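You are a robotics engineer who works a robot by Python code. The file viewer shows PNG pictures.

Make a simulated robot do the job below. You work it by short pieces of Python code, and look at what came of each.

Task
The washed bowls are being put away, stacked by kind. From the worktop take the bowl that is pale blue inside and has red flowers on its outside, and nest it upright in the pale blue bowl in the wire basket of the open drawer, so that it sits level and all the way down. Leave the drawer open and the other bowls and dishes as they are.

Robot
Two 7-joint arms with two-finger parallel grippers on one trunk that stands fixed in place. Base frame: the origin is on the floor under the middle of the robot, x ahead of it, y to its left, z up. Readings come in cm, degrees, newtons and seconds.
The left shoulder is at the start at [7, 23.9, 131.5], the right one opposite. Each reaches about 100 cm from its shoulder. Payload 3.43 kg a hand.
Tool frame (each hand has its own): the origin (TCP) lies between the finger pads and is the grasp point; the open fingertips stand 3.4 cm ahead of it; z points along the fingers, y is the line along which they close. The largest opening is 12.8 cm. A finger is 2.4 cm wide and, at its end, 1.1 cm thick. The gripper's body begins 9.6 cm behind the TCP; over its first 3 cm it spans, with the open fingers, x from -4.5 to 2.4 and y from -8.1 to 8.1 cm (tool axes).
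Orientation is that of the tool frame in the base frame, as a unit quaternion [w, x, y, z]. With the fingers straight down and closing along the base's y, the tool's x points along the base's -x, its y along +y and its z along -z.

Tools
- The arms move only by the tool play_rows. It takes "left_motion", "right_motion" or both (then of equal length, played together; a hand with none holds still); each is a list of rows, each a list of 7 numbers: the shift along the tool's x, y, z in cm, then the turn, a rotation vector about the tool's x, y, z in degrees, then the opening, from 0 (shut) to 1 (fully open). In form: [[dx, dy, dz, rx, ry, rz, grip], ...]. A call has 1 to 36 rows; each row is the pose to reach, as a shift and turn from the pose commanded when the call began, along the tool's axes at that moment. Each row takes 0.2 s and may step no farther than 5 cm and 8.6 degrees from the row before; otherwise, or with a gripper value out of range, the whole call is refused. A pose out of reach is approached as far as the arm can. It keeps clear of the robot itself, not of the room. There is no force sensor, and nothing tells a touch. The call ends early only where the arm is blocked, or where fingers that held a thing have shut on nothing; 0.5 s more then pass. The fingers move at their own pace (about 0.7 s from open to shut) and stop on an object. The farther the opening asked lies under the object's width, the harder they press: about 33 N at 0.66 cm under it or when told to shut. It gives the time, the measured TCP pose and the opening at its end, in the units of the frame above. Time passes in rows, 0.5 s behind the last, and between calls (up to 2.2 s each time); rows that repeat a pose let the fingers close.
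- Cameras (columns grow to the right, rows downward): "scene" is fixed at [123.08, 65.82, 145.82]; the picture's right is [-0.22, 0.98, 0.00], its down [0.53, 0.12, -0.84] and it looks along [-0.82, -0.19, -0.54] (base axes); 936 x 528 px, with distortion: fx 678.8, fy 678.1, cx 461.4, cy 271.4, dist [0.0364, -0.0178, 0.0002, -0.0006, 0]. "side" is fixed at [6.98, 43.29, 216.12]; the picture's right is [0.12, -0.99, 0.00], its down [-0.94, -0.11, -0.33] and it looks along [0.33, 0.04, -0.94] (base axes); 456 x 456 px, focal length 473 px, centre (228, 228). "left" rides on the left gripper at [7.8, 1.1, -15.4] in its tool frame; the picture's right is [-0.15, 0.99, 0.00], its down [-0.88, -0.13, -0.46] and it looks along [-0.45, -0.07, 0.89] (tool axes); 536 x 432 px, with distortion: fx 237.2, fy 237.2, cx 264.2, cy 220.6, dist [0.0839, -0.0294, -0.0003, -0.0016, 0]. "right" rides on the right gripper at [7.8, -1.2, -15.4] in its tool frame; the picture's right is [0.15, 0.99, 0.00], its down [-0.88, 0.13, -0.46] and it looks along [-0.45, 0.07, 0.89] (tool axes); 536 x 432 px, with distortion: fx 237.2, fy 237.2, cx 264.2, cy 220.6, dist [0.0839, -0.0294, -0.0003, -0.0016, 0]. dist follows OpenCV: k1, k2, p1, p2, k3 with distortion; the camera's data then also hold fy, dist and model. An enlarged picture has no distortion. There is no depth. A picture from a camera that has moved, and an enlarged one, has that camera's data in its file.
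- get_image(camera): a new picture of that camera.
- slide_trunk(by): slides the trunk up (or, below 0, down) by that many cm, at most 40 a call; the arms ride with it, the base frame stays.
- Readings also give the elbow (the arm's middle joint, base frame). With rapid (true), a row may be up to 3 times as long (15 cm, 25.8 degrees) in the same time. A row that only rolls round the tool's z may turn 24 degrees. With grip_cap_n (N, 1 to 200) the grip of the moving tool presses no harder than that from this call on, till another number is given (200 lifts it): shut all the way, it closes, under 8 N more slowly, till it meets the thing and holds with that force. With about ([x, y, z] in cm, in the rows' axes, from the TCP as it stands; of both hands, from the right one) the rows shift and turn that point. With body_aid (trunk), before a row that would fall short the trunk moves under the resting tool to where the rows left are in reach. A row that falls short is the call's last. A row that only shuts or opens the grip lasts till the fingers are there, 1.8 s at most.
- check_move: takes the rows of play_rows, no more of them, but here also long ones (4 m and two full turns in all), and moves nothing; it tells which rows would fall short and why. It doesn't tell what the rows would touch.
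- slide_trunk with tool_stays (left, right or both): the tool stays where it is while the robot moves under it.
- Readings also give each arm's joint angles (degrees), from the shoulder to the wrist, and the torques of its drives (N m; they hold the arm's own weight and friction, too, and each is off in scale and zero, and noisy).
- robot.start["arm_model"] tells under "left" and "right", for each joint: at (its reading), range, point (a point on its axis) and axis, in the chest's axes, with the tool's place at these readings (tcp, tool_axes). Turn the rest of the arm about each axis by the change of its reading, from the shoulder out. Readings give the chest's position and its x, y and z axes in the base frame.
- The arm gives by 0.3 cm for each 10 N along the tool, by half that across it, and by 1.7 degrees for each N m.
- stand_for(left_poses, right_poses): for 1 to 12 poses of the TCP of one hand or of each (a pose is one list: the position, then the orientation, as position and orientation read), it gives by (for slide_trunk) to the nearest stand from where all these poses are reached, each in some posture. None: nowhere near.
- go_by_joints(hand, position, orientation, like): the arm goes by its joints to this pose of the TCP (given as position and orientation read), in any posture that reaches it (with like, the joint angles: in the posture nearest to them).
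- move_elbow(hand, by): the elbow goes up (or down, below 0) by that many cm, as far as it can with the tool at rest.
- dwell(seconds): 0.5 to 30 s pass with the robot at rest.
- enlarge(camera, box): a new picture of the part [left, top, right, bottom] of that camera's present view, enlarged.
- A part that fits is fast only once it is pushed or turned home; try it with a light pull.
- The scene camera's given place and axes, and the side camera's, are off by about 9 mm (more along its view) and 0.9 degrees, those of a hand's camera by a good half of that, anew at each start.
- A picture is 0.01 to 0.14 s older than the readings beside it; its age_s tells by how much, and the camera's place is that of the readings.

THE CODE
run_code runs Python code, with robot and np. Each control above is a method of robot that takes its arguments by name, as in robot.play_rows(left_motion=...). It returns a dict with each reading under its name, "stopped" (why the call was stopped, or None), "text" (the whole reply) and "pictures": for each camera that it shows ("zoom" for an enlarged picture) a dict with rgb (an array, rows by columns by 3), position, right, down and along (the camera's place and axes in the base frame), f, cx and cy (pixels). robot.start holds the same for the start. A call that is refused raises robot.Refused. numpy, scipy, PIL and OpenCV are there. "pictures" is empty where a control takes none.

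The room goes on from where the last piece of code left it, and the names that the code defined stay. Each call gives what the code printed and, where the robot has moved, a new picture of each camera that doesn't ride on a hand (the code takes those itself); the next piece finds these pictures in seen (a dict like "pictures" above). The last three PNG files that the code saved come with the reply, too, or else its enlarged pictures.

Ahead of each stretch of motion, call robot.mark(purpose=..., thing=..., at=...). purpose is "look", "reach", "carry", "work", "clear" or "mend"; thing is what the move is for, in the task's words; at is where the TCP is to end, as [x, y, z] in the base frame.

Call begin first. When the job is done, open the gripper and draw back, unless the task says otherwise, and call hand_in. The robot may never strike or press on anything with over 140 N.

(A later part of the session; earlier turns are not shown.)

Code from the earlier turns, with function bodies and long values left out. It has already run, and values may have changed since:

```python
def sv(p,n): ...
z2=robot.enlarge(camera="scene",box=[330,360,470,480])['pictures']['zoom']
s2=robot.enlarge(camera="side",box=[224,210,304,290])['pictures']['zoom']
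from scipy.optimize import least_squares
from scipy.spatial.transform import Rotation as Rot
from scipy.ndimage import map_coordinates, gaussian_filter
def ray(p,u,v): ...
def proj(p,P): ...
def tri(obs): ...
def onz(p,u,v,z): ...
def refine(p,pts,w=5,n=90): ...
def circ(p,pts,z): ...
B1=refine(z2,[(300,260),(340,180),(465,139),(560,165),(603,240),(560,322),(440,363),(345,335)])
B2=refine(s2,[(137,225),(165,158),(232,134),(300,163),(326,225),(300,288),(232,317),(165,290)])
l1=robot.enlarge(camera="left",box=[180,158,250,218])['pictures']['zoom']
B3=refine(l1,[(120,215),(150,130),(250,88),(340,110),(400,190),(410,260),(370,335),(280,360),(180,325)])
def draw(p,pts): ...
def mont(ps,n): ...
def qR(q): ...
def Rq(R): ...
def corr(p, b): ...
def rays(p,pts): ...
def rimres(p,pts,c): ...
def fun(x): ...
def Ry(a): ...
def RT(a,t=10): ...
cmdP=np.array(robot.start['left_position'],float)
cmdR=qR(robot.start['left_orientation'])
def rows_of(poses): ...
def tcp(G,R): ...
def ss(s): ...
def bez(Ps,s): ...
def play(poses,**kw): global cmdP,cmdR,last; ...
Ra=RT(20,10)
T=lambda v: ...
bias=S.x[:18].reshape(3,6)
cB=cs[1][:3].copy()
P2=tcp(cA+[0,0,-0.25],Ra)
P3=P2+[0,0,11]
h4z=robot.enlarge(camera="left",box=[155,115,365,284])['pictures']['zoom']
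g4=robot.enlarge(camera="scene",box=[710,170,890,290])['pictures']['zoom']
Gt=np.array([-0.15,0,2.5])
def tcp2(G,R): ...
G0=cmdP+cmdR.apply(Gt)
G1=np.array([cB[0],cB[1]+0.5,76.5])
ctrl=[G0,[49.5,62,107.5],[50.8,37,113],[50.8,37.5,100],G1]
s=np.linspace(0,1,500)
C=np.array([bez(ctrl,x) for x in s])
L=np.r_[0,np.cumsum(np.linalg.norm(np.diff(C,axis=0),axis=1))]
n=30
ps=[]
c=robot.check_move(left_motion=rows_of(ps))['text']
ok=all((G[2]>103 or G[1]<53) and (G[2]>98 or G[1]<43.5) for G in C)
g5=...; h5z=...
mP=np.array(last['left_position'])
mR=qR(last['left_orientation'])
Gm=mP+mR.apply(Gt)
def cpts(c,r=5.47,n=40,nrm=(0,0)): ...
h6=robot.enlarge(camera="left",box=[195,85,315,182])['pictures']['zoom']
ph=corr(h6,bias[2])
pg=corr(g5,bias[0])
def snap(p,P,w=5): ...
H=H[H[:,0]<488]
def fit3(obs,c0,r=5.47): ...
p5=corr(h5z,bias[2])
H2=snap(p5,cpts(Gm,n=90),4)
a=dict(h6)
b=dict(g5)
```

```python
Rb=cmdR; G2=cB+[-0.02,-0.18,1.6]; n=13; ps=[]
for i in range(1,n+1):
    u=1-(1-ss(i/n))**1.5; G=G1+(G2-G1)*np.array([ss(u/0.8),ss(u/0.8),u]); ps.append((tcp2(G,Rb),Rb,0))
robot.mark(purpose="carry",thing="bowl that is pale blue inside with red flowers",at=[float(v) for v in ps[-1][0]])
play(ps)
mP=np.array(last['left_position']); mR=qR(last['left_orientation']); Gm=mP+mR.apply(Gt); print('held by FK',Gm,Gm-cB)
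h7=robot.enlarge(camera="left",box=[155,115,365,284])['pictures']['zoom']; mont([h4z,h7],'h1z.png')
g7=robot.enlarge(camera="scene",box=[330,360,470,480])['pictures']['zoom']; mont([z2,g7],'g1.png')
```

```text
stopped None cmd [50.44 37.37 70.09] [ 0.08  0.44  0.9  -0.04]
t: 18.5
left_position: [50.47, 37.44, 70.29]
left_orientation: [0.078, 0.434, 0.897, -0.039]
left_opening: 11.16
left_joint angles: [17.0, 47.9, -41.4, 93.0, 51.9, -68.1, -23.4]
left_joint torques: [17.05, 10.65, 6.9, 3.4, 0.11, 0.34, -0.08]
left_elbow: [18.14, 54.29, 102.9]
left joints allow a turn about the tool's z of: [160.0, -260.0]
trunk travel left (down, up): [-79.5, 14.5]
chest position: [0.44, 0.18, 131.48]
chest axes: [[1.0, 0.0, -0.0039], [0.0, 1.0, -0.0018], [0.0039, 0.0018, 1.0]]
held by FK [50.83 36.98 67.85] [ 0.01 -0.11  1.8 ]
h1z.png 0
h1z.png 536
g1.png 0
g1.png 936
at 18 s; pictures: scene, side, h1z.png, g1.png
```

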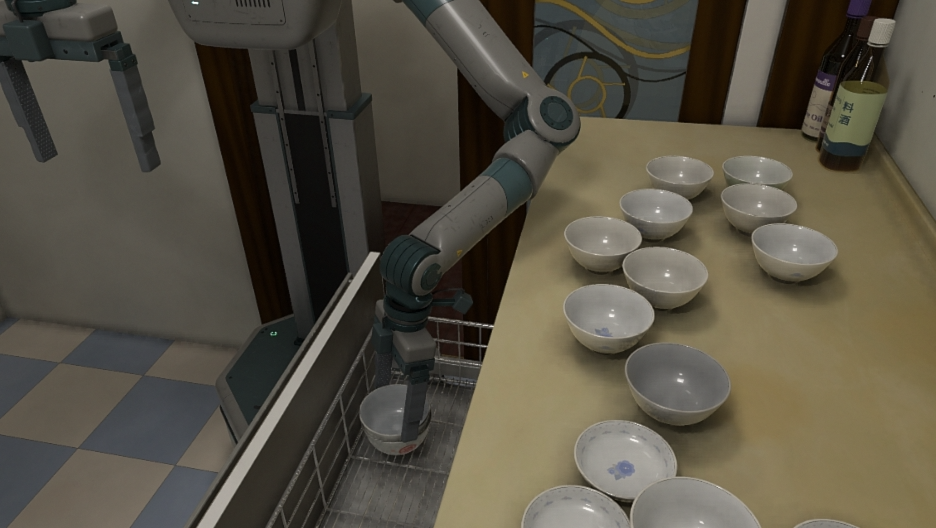

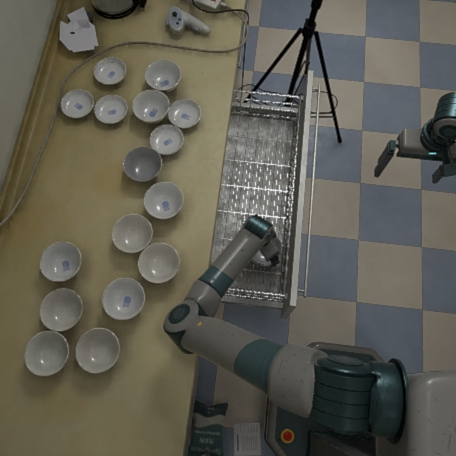

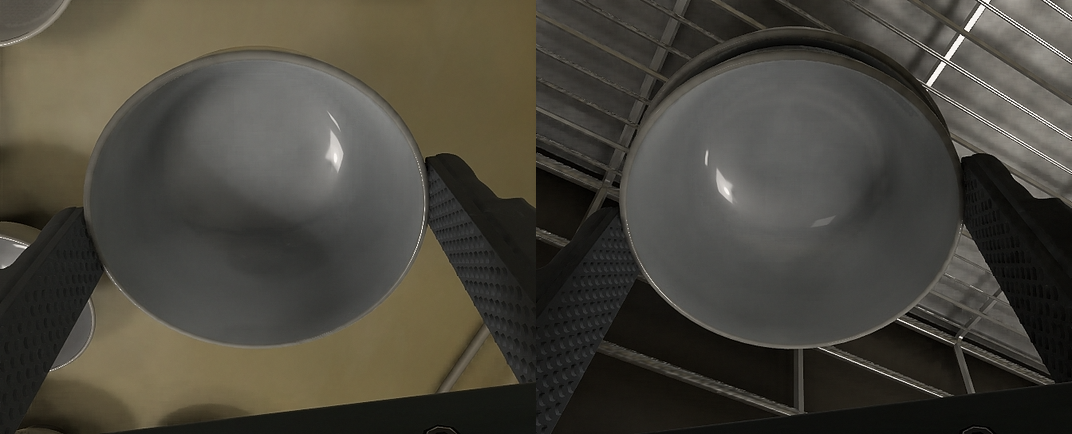

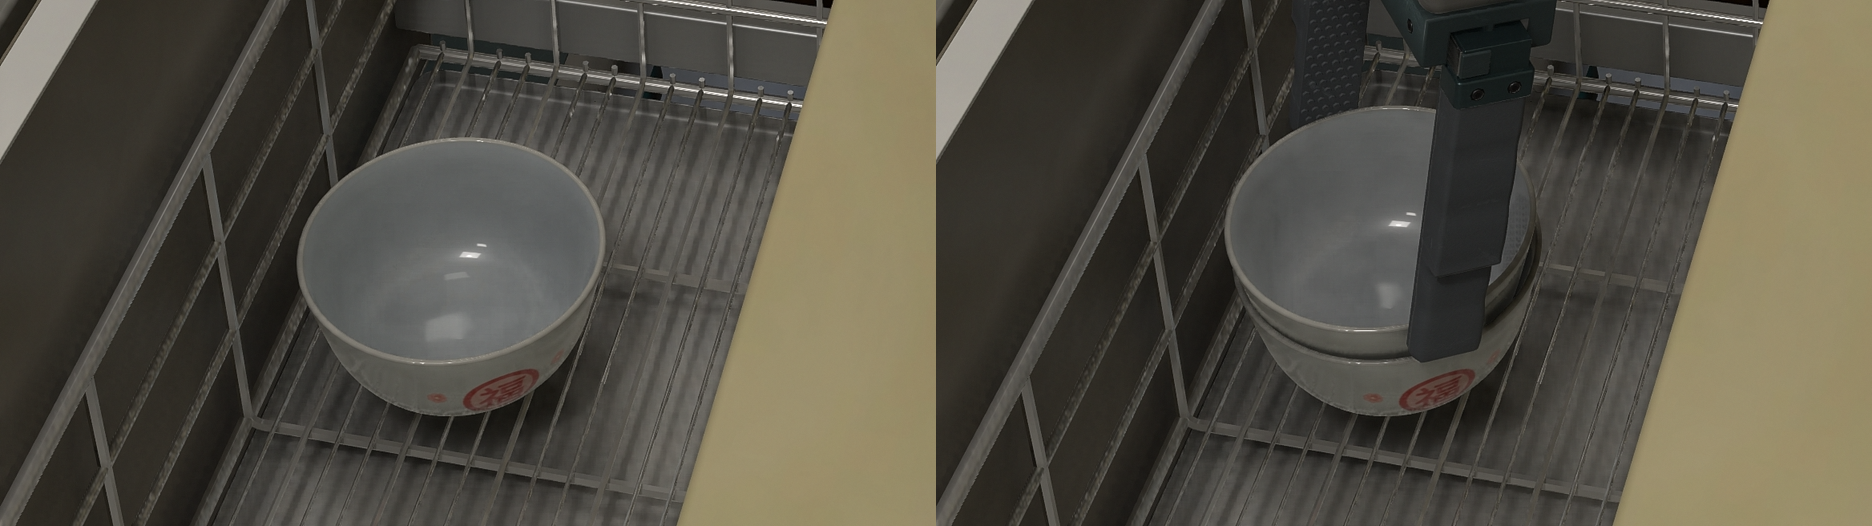

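```python
P0=cmdP.copy(); P4=P0+[-0.03,0.1,-0.6]
robot.mark(purpose="carry",thing="bowl that is pale blue inside with red flowers",at=[float(v) for v in P4])
play([(P0+(P4-P0)*i/3,Rb,0) for i in range(1,4)])
mP=np.array(last['left_position']); mR=qR(last['left_orientation']); Gm=mP+mR.apply(Gt); print('held by FK',Gm,Gm-cB)
h8=robot.enlarge(camera="left",box=[155,115,365,284])['pictures']['zoom']; mont([h7,h8],'h1z.png')
g8=robot.enlarge(camera="scene",box=[330,360,470,480])['pictures']['zoom']; mont([g7,g8],'g1.png')
```

```text
stopped None cmd [50.41 37.47 69.49] [ 0.08  0.44  0.9  -0.04]
t: 19.3
left_position: [50.44, 37.58, 69.75]
left_orientation: [0.078, 0.434, 0.897, -0.039]
left_opening: 11.16
left_joint angles: [16.8, 47.7, -41.5, 92.3, 51.9, -67.6, -23.8]
left_joint torques: [15.48, 10.4, 7.6, 3.2, 0.22, 0.33, -0.22]
left_elbow: [17.98, 54.13, 102.86]
left joints allow a turn about the tool's z of: [160.0, -260.0]
trunk travel left (down, up): [-79.5, 14.5]
chest position: [0.43, 0.18, 131.49]
chest axes: [[1.0, 0.0, -0.0038], [0.0, 1.0, -0.0017], [0.0038, 0.0017, 1.0]]
held by FK [50.8  37.12 67.31] [-0.02  0.03  1.26]
h1z.png 0
h1z.png 536
g1.png 0
g1.png 936
at 19 s; pictures: scene, side, h1z.png, g1.png
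```

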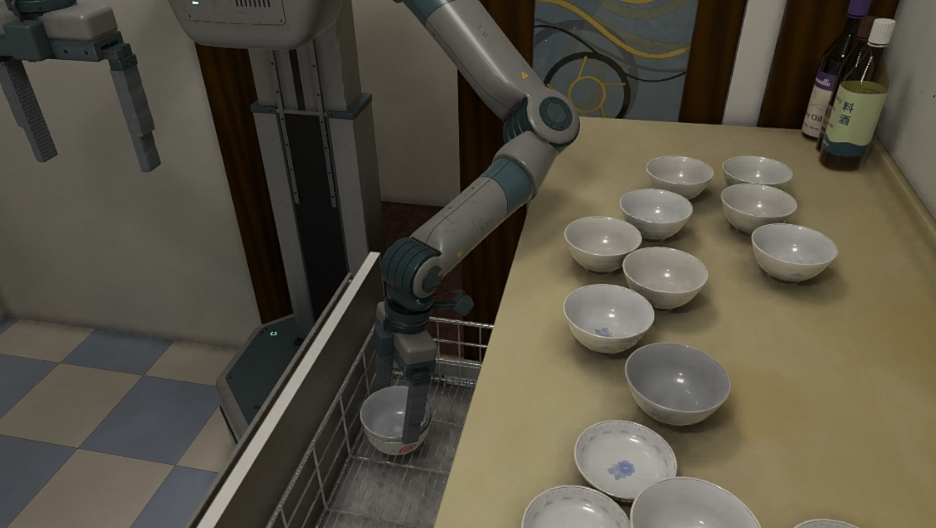

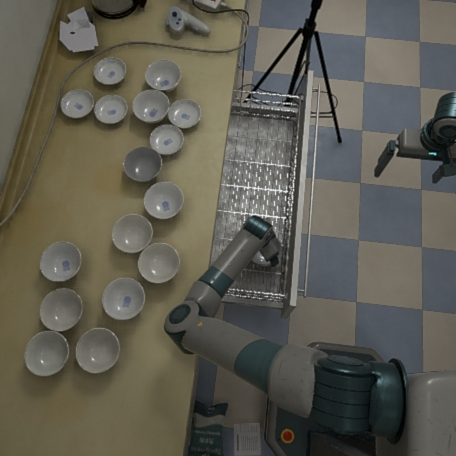

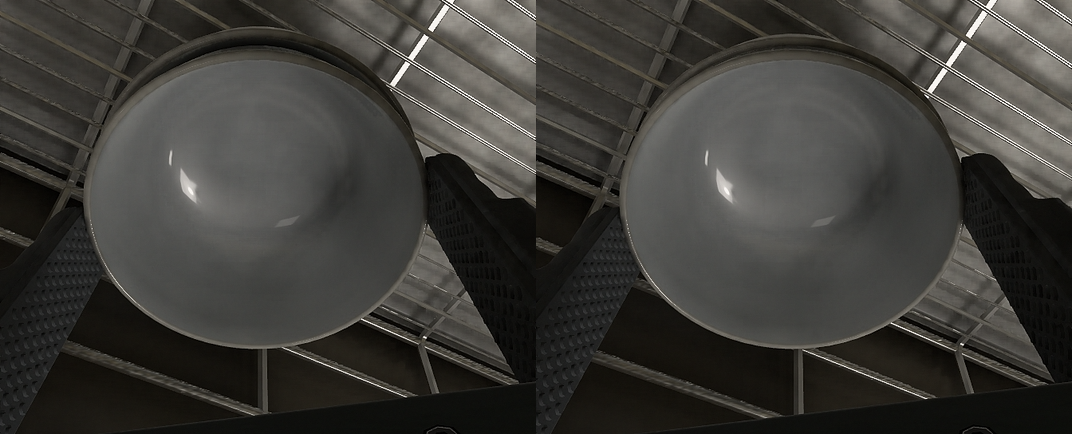

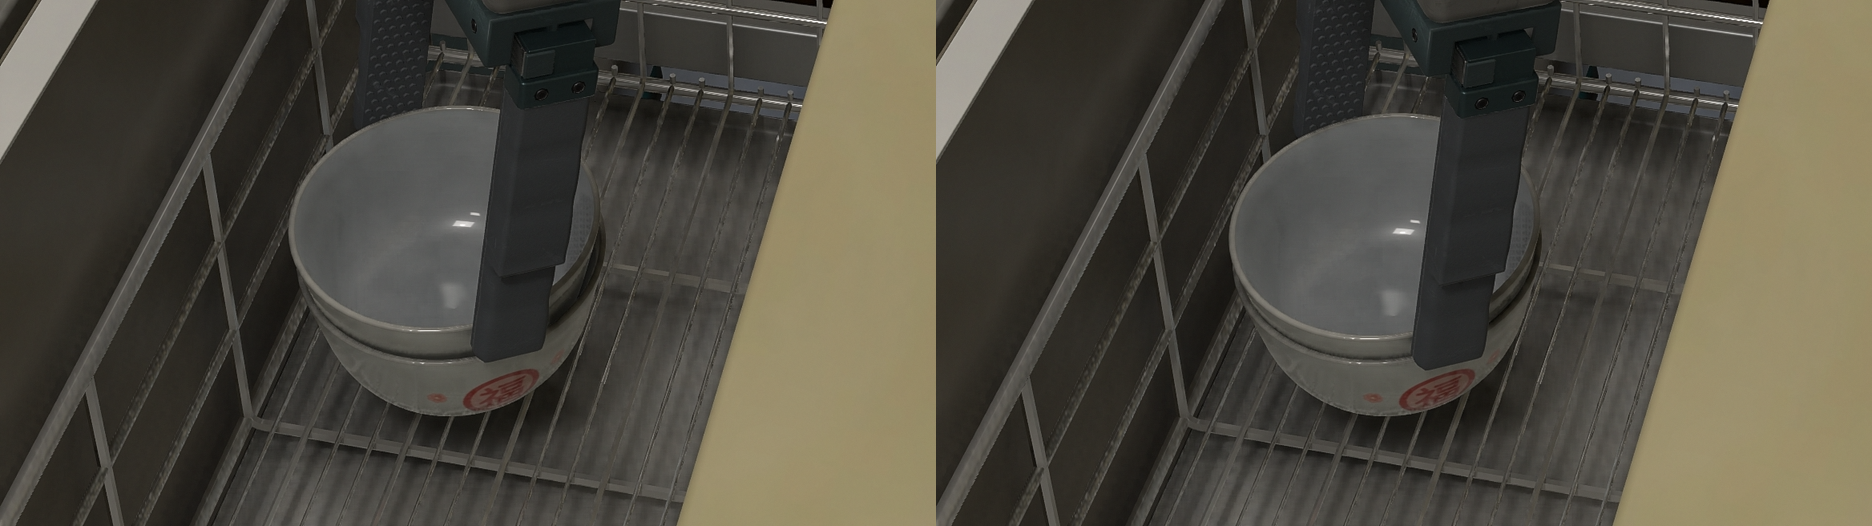

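```python
robot.mark(purpose="clear",thing="bowl that is pale blue inside with red flowers",at=[float(v) for v in P4])
play([(P4,Rb,1)])
h9=robot.enlarge(camera="left",box=[155,115,365,284])['pictures']['zoom']; mont([h8,h9],'h1z.png')
g9=robot.enlarge(camera="scene",box=[330,360,470,480])['pictures']['zoom']; mont([g8,g9],'g1.png')
```

```text
stopped None cmd [50.41 37.47 69.49] [ 0.08  0.44  0.9  -0.04]
t: 19.8
left_position: [50.34, 37.46, 69.66]
left_orientation: [0.077, 0.434, 0.897, -0.04]
left_opening: 12.78
left_joint angles: [16.8, 47.6, -41.5, 92.0, 51.9, -67.5, -24.0]
left_joint torques: [15.77, 10.52, 6.8, 3.07, 0.05, 0.3, -0.02]
left_elbow: [18.25, 53.95, 103.15]
left joints allow a turn about the tool's z of: [160.0, -260.0]
trunk travel left (down, up): [-79.5, 14.5]
chest position: [0.44, 0.18, 131.48]
chest axes: [[1.0, 0.0, -0.0039], [0.0, 1.0, -0.0017], [0.0039, 0.0017, 1.0]]
h1z.png 0
h1z.png 536
g1.png 0
g1.png 936
at 20 s; pictures: scene, side, h1z.png, g1.png
```

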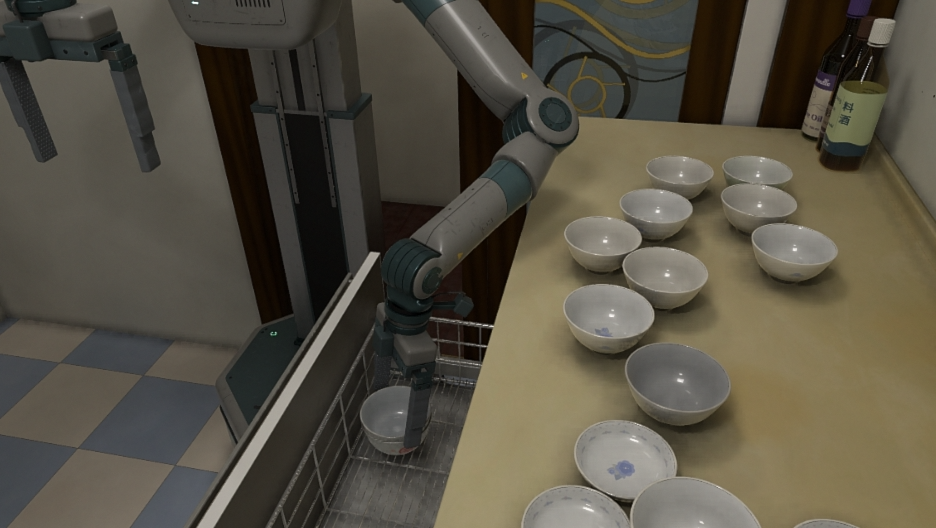

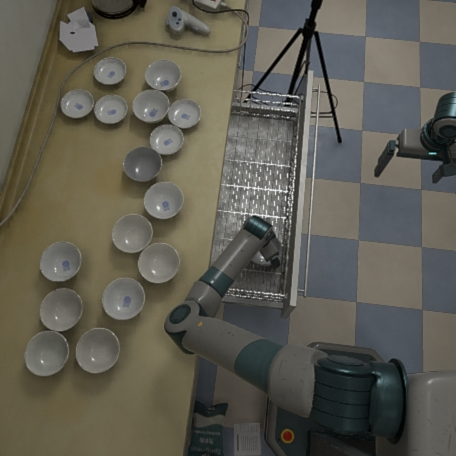

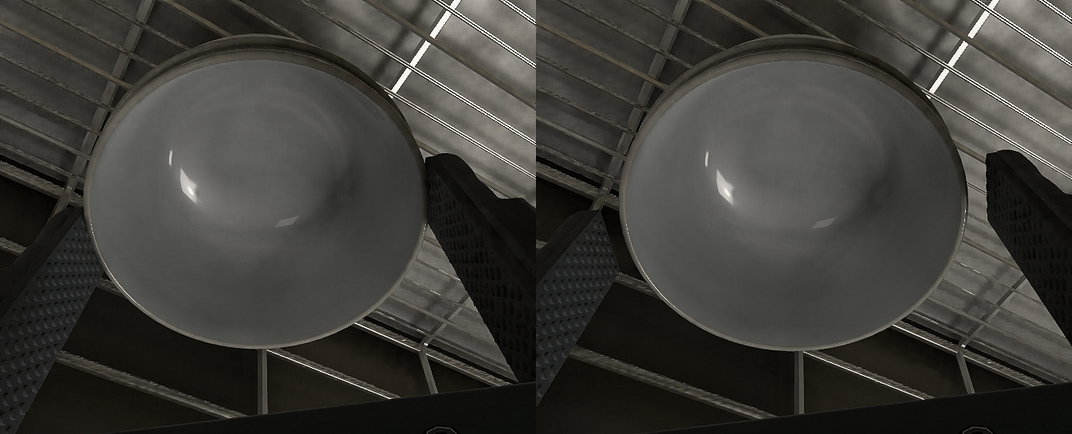

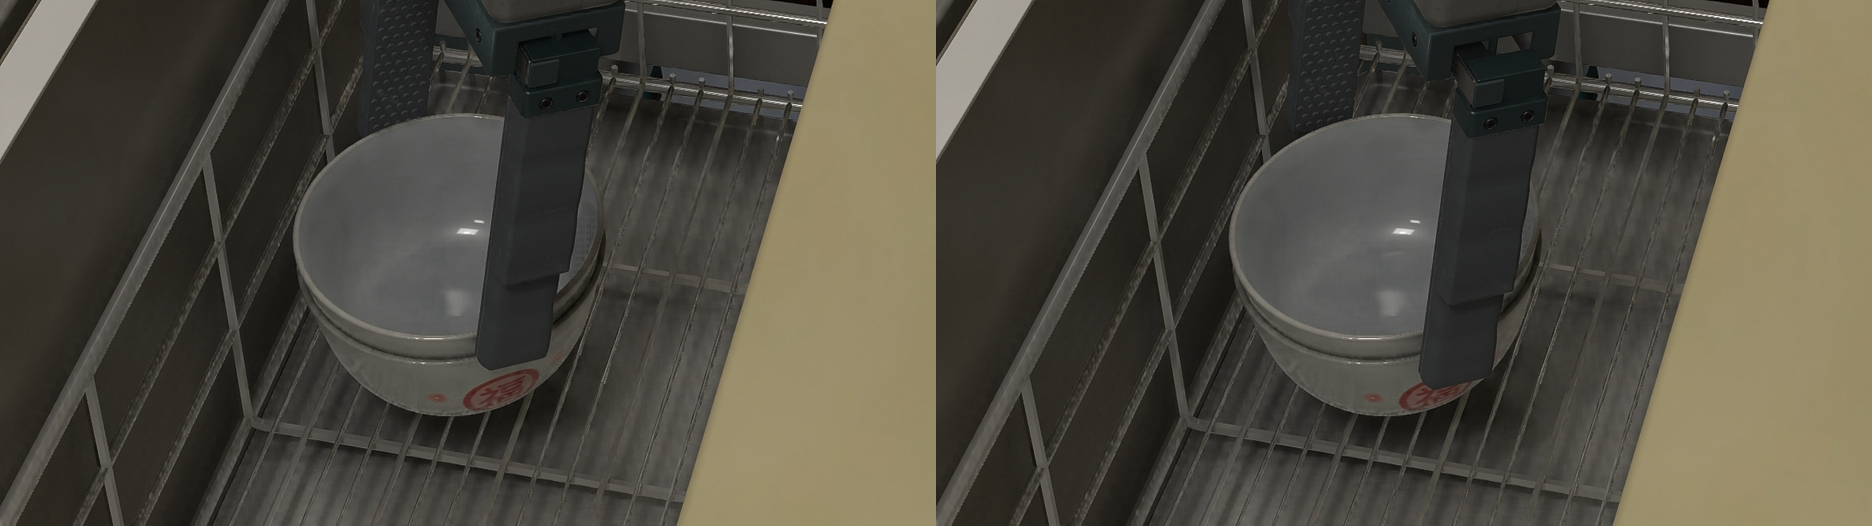

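```python
P5=np.array([50.0,41.0,104.0]); n=14
ps=[(bez([P4,P4+[0,0,14],P4+[0,0.5,24],P5],ss(i/n)),Rb,1) for i in range(1,n+1)]
c=robot.check_move(left_motion=rows_of(ps))['text']; print(c)
if 'every row' in c:
    robot.mark(purpose="clear",thing="bowl that is pale blue inside with red flowers",at=[float(v) for v in P5])
    play(ps)
    gF=robot.enlarge(camera="scene",box=[330,360,470,480])['pictures']['zoom']
    sF=robot.enlarge(camera="side",box=[224,210,304,290])['pictures']['zoom']
    lF=robot.get_image(camera="left")['pictures']['left']; u,v=proj(corr(lF,bias[2]),cB)[0]
    hF=robot.enlarge(camera="left",box=[int(u-45),int(v-36),int(u+45),int(v+36)])['pictures']['zoom']
    mont([gF,sF,hF],'f.png')
    c0=cB+[0,0,1.25]; obs=[(p,snap(p,cpts(c0,n=90),w)) for p,w in ((corr(gF,bias[0]),4),(corr(sF,bias[1]),2.5))]
    x,e=fit3(obs,c0); print('upper rim',x,e,'offset',x[:3]-cB)
```

```text
every row is in reach
stopped None cmd [ 50.  41. 104.] [ 0.08  0.44  0.9  -0.04]
t: 23.1
left_position: [49.94, 40.99, 104.05]
left_orientation: [0.079, 0.438, 0.895, -0.038]
left_opening: 12.78
left_joint angles: [35.5, 65.8, -27.7, 119.7, 79.3, -98.2, -11.2]
left_joint torques: [17.83, 12.43, 8.6, 0.91, 0.11, 0.19, -0.13]
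left_elbow: [20.46, 62.17, 117.45]
left joints allow a turn about the tool's z of: [160.0, -180.0]
trunk travel left (down, up): [-79.5, 14.5]
chest position: [0.43, 0.21, 131.45]
chest axes: [[1.0, 0.0, -0.0038], [0.0, 1.0, -0.002], [0.0038, 0.002, 1.0]]
f.png 0
f.png 936
f.png 1392
upper rim [50.84 37.09 67.31  0.05 -0.06] 0.05308334083854152 offset [ 0.02 -0.    1.26]
at 23 s; pictures: scene, side, f.png
```

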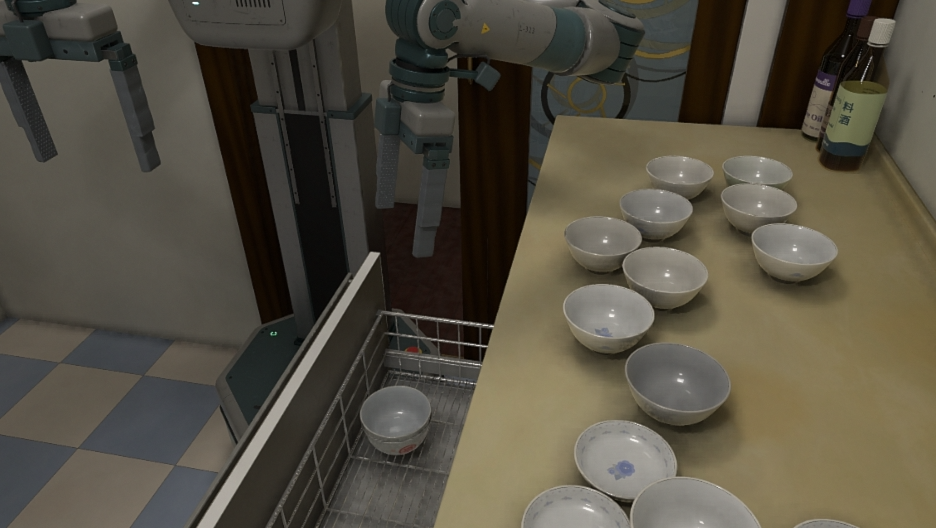

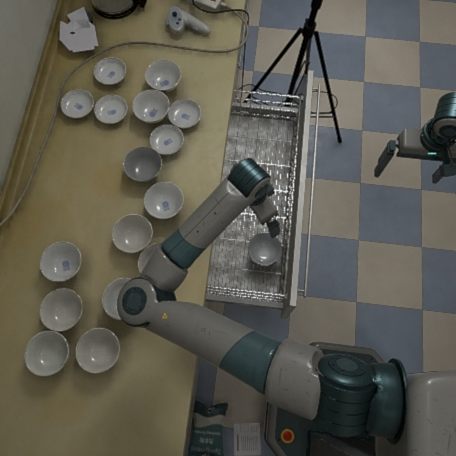

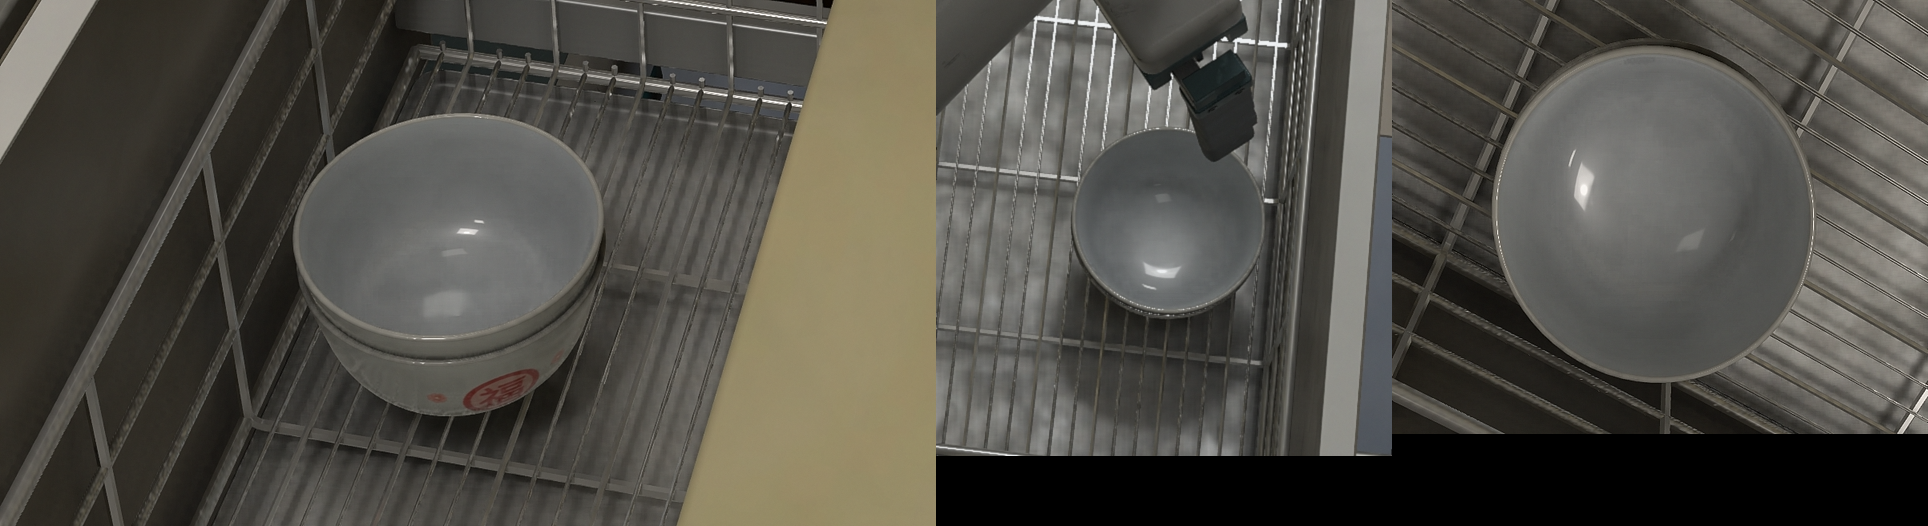

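Request:
hand_in()

```text
Handed in.
```

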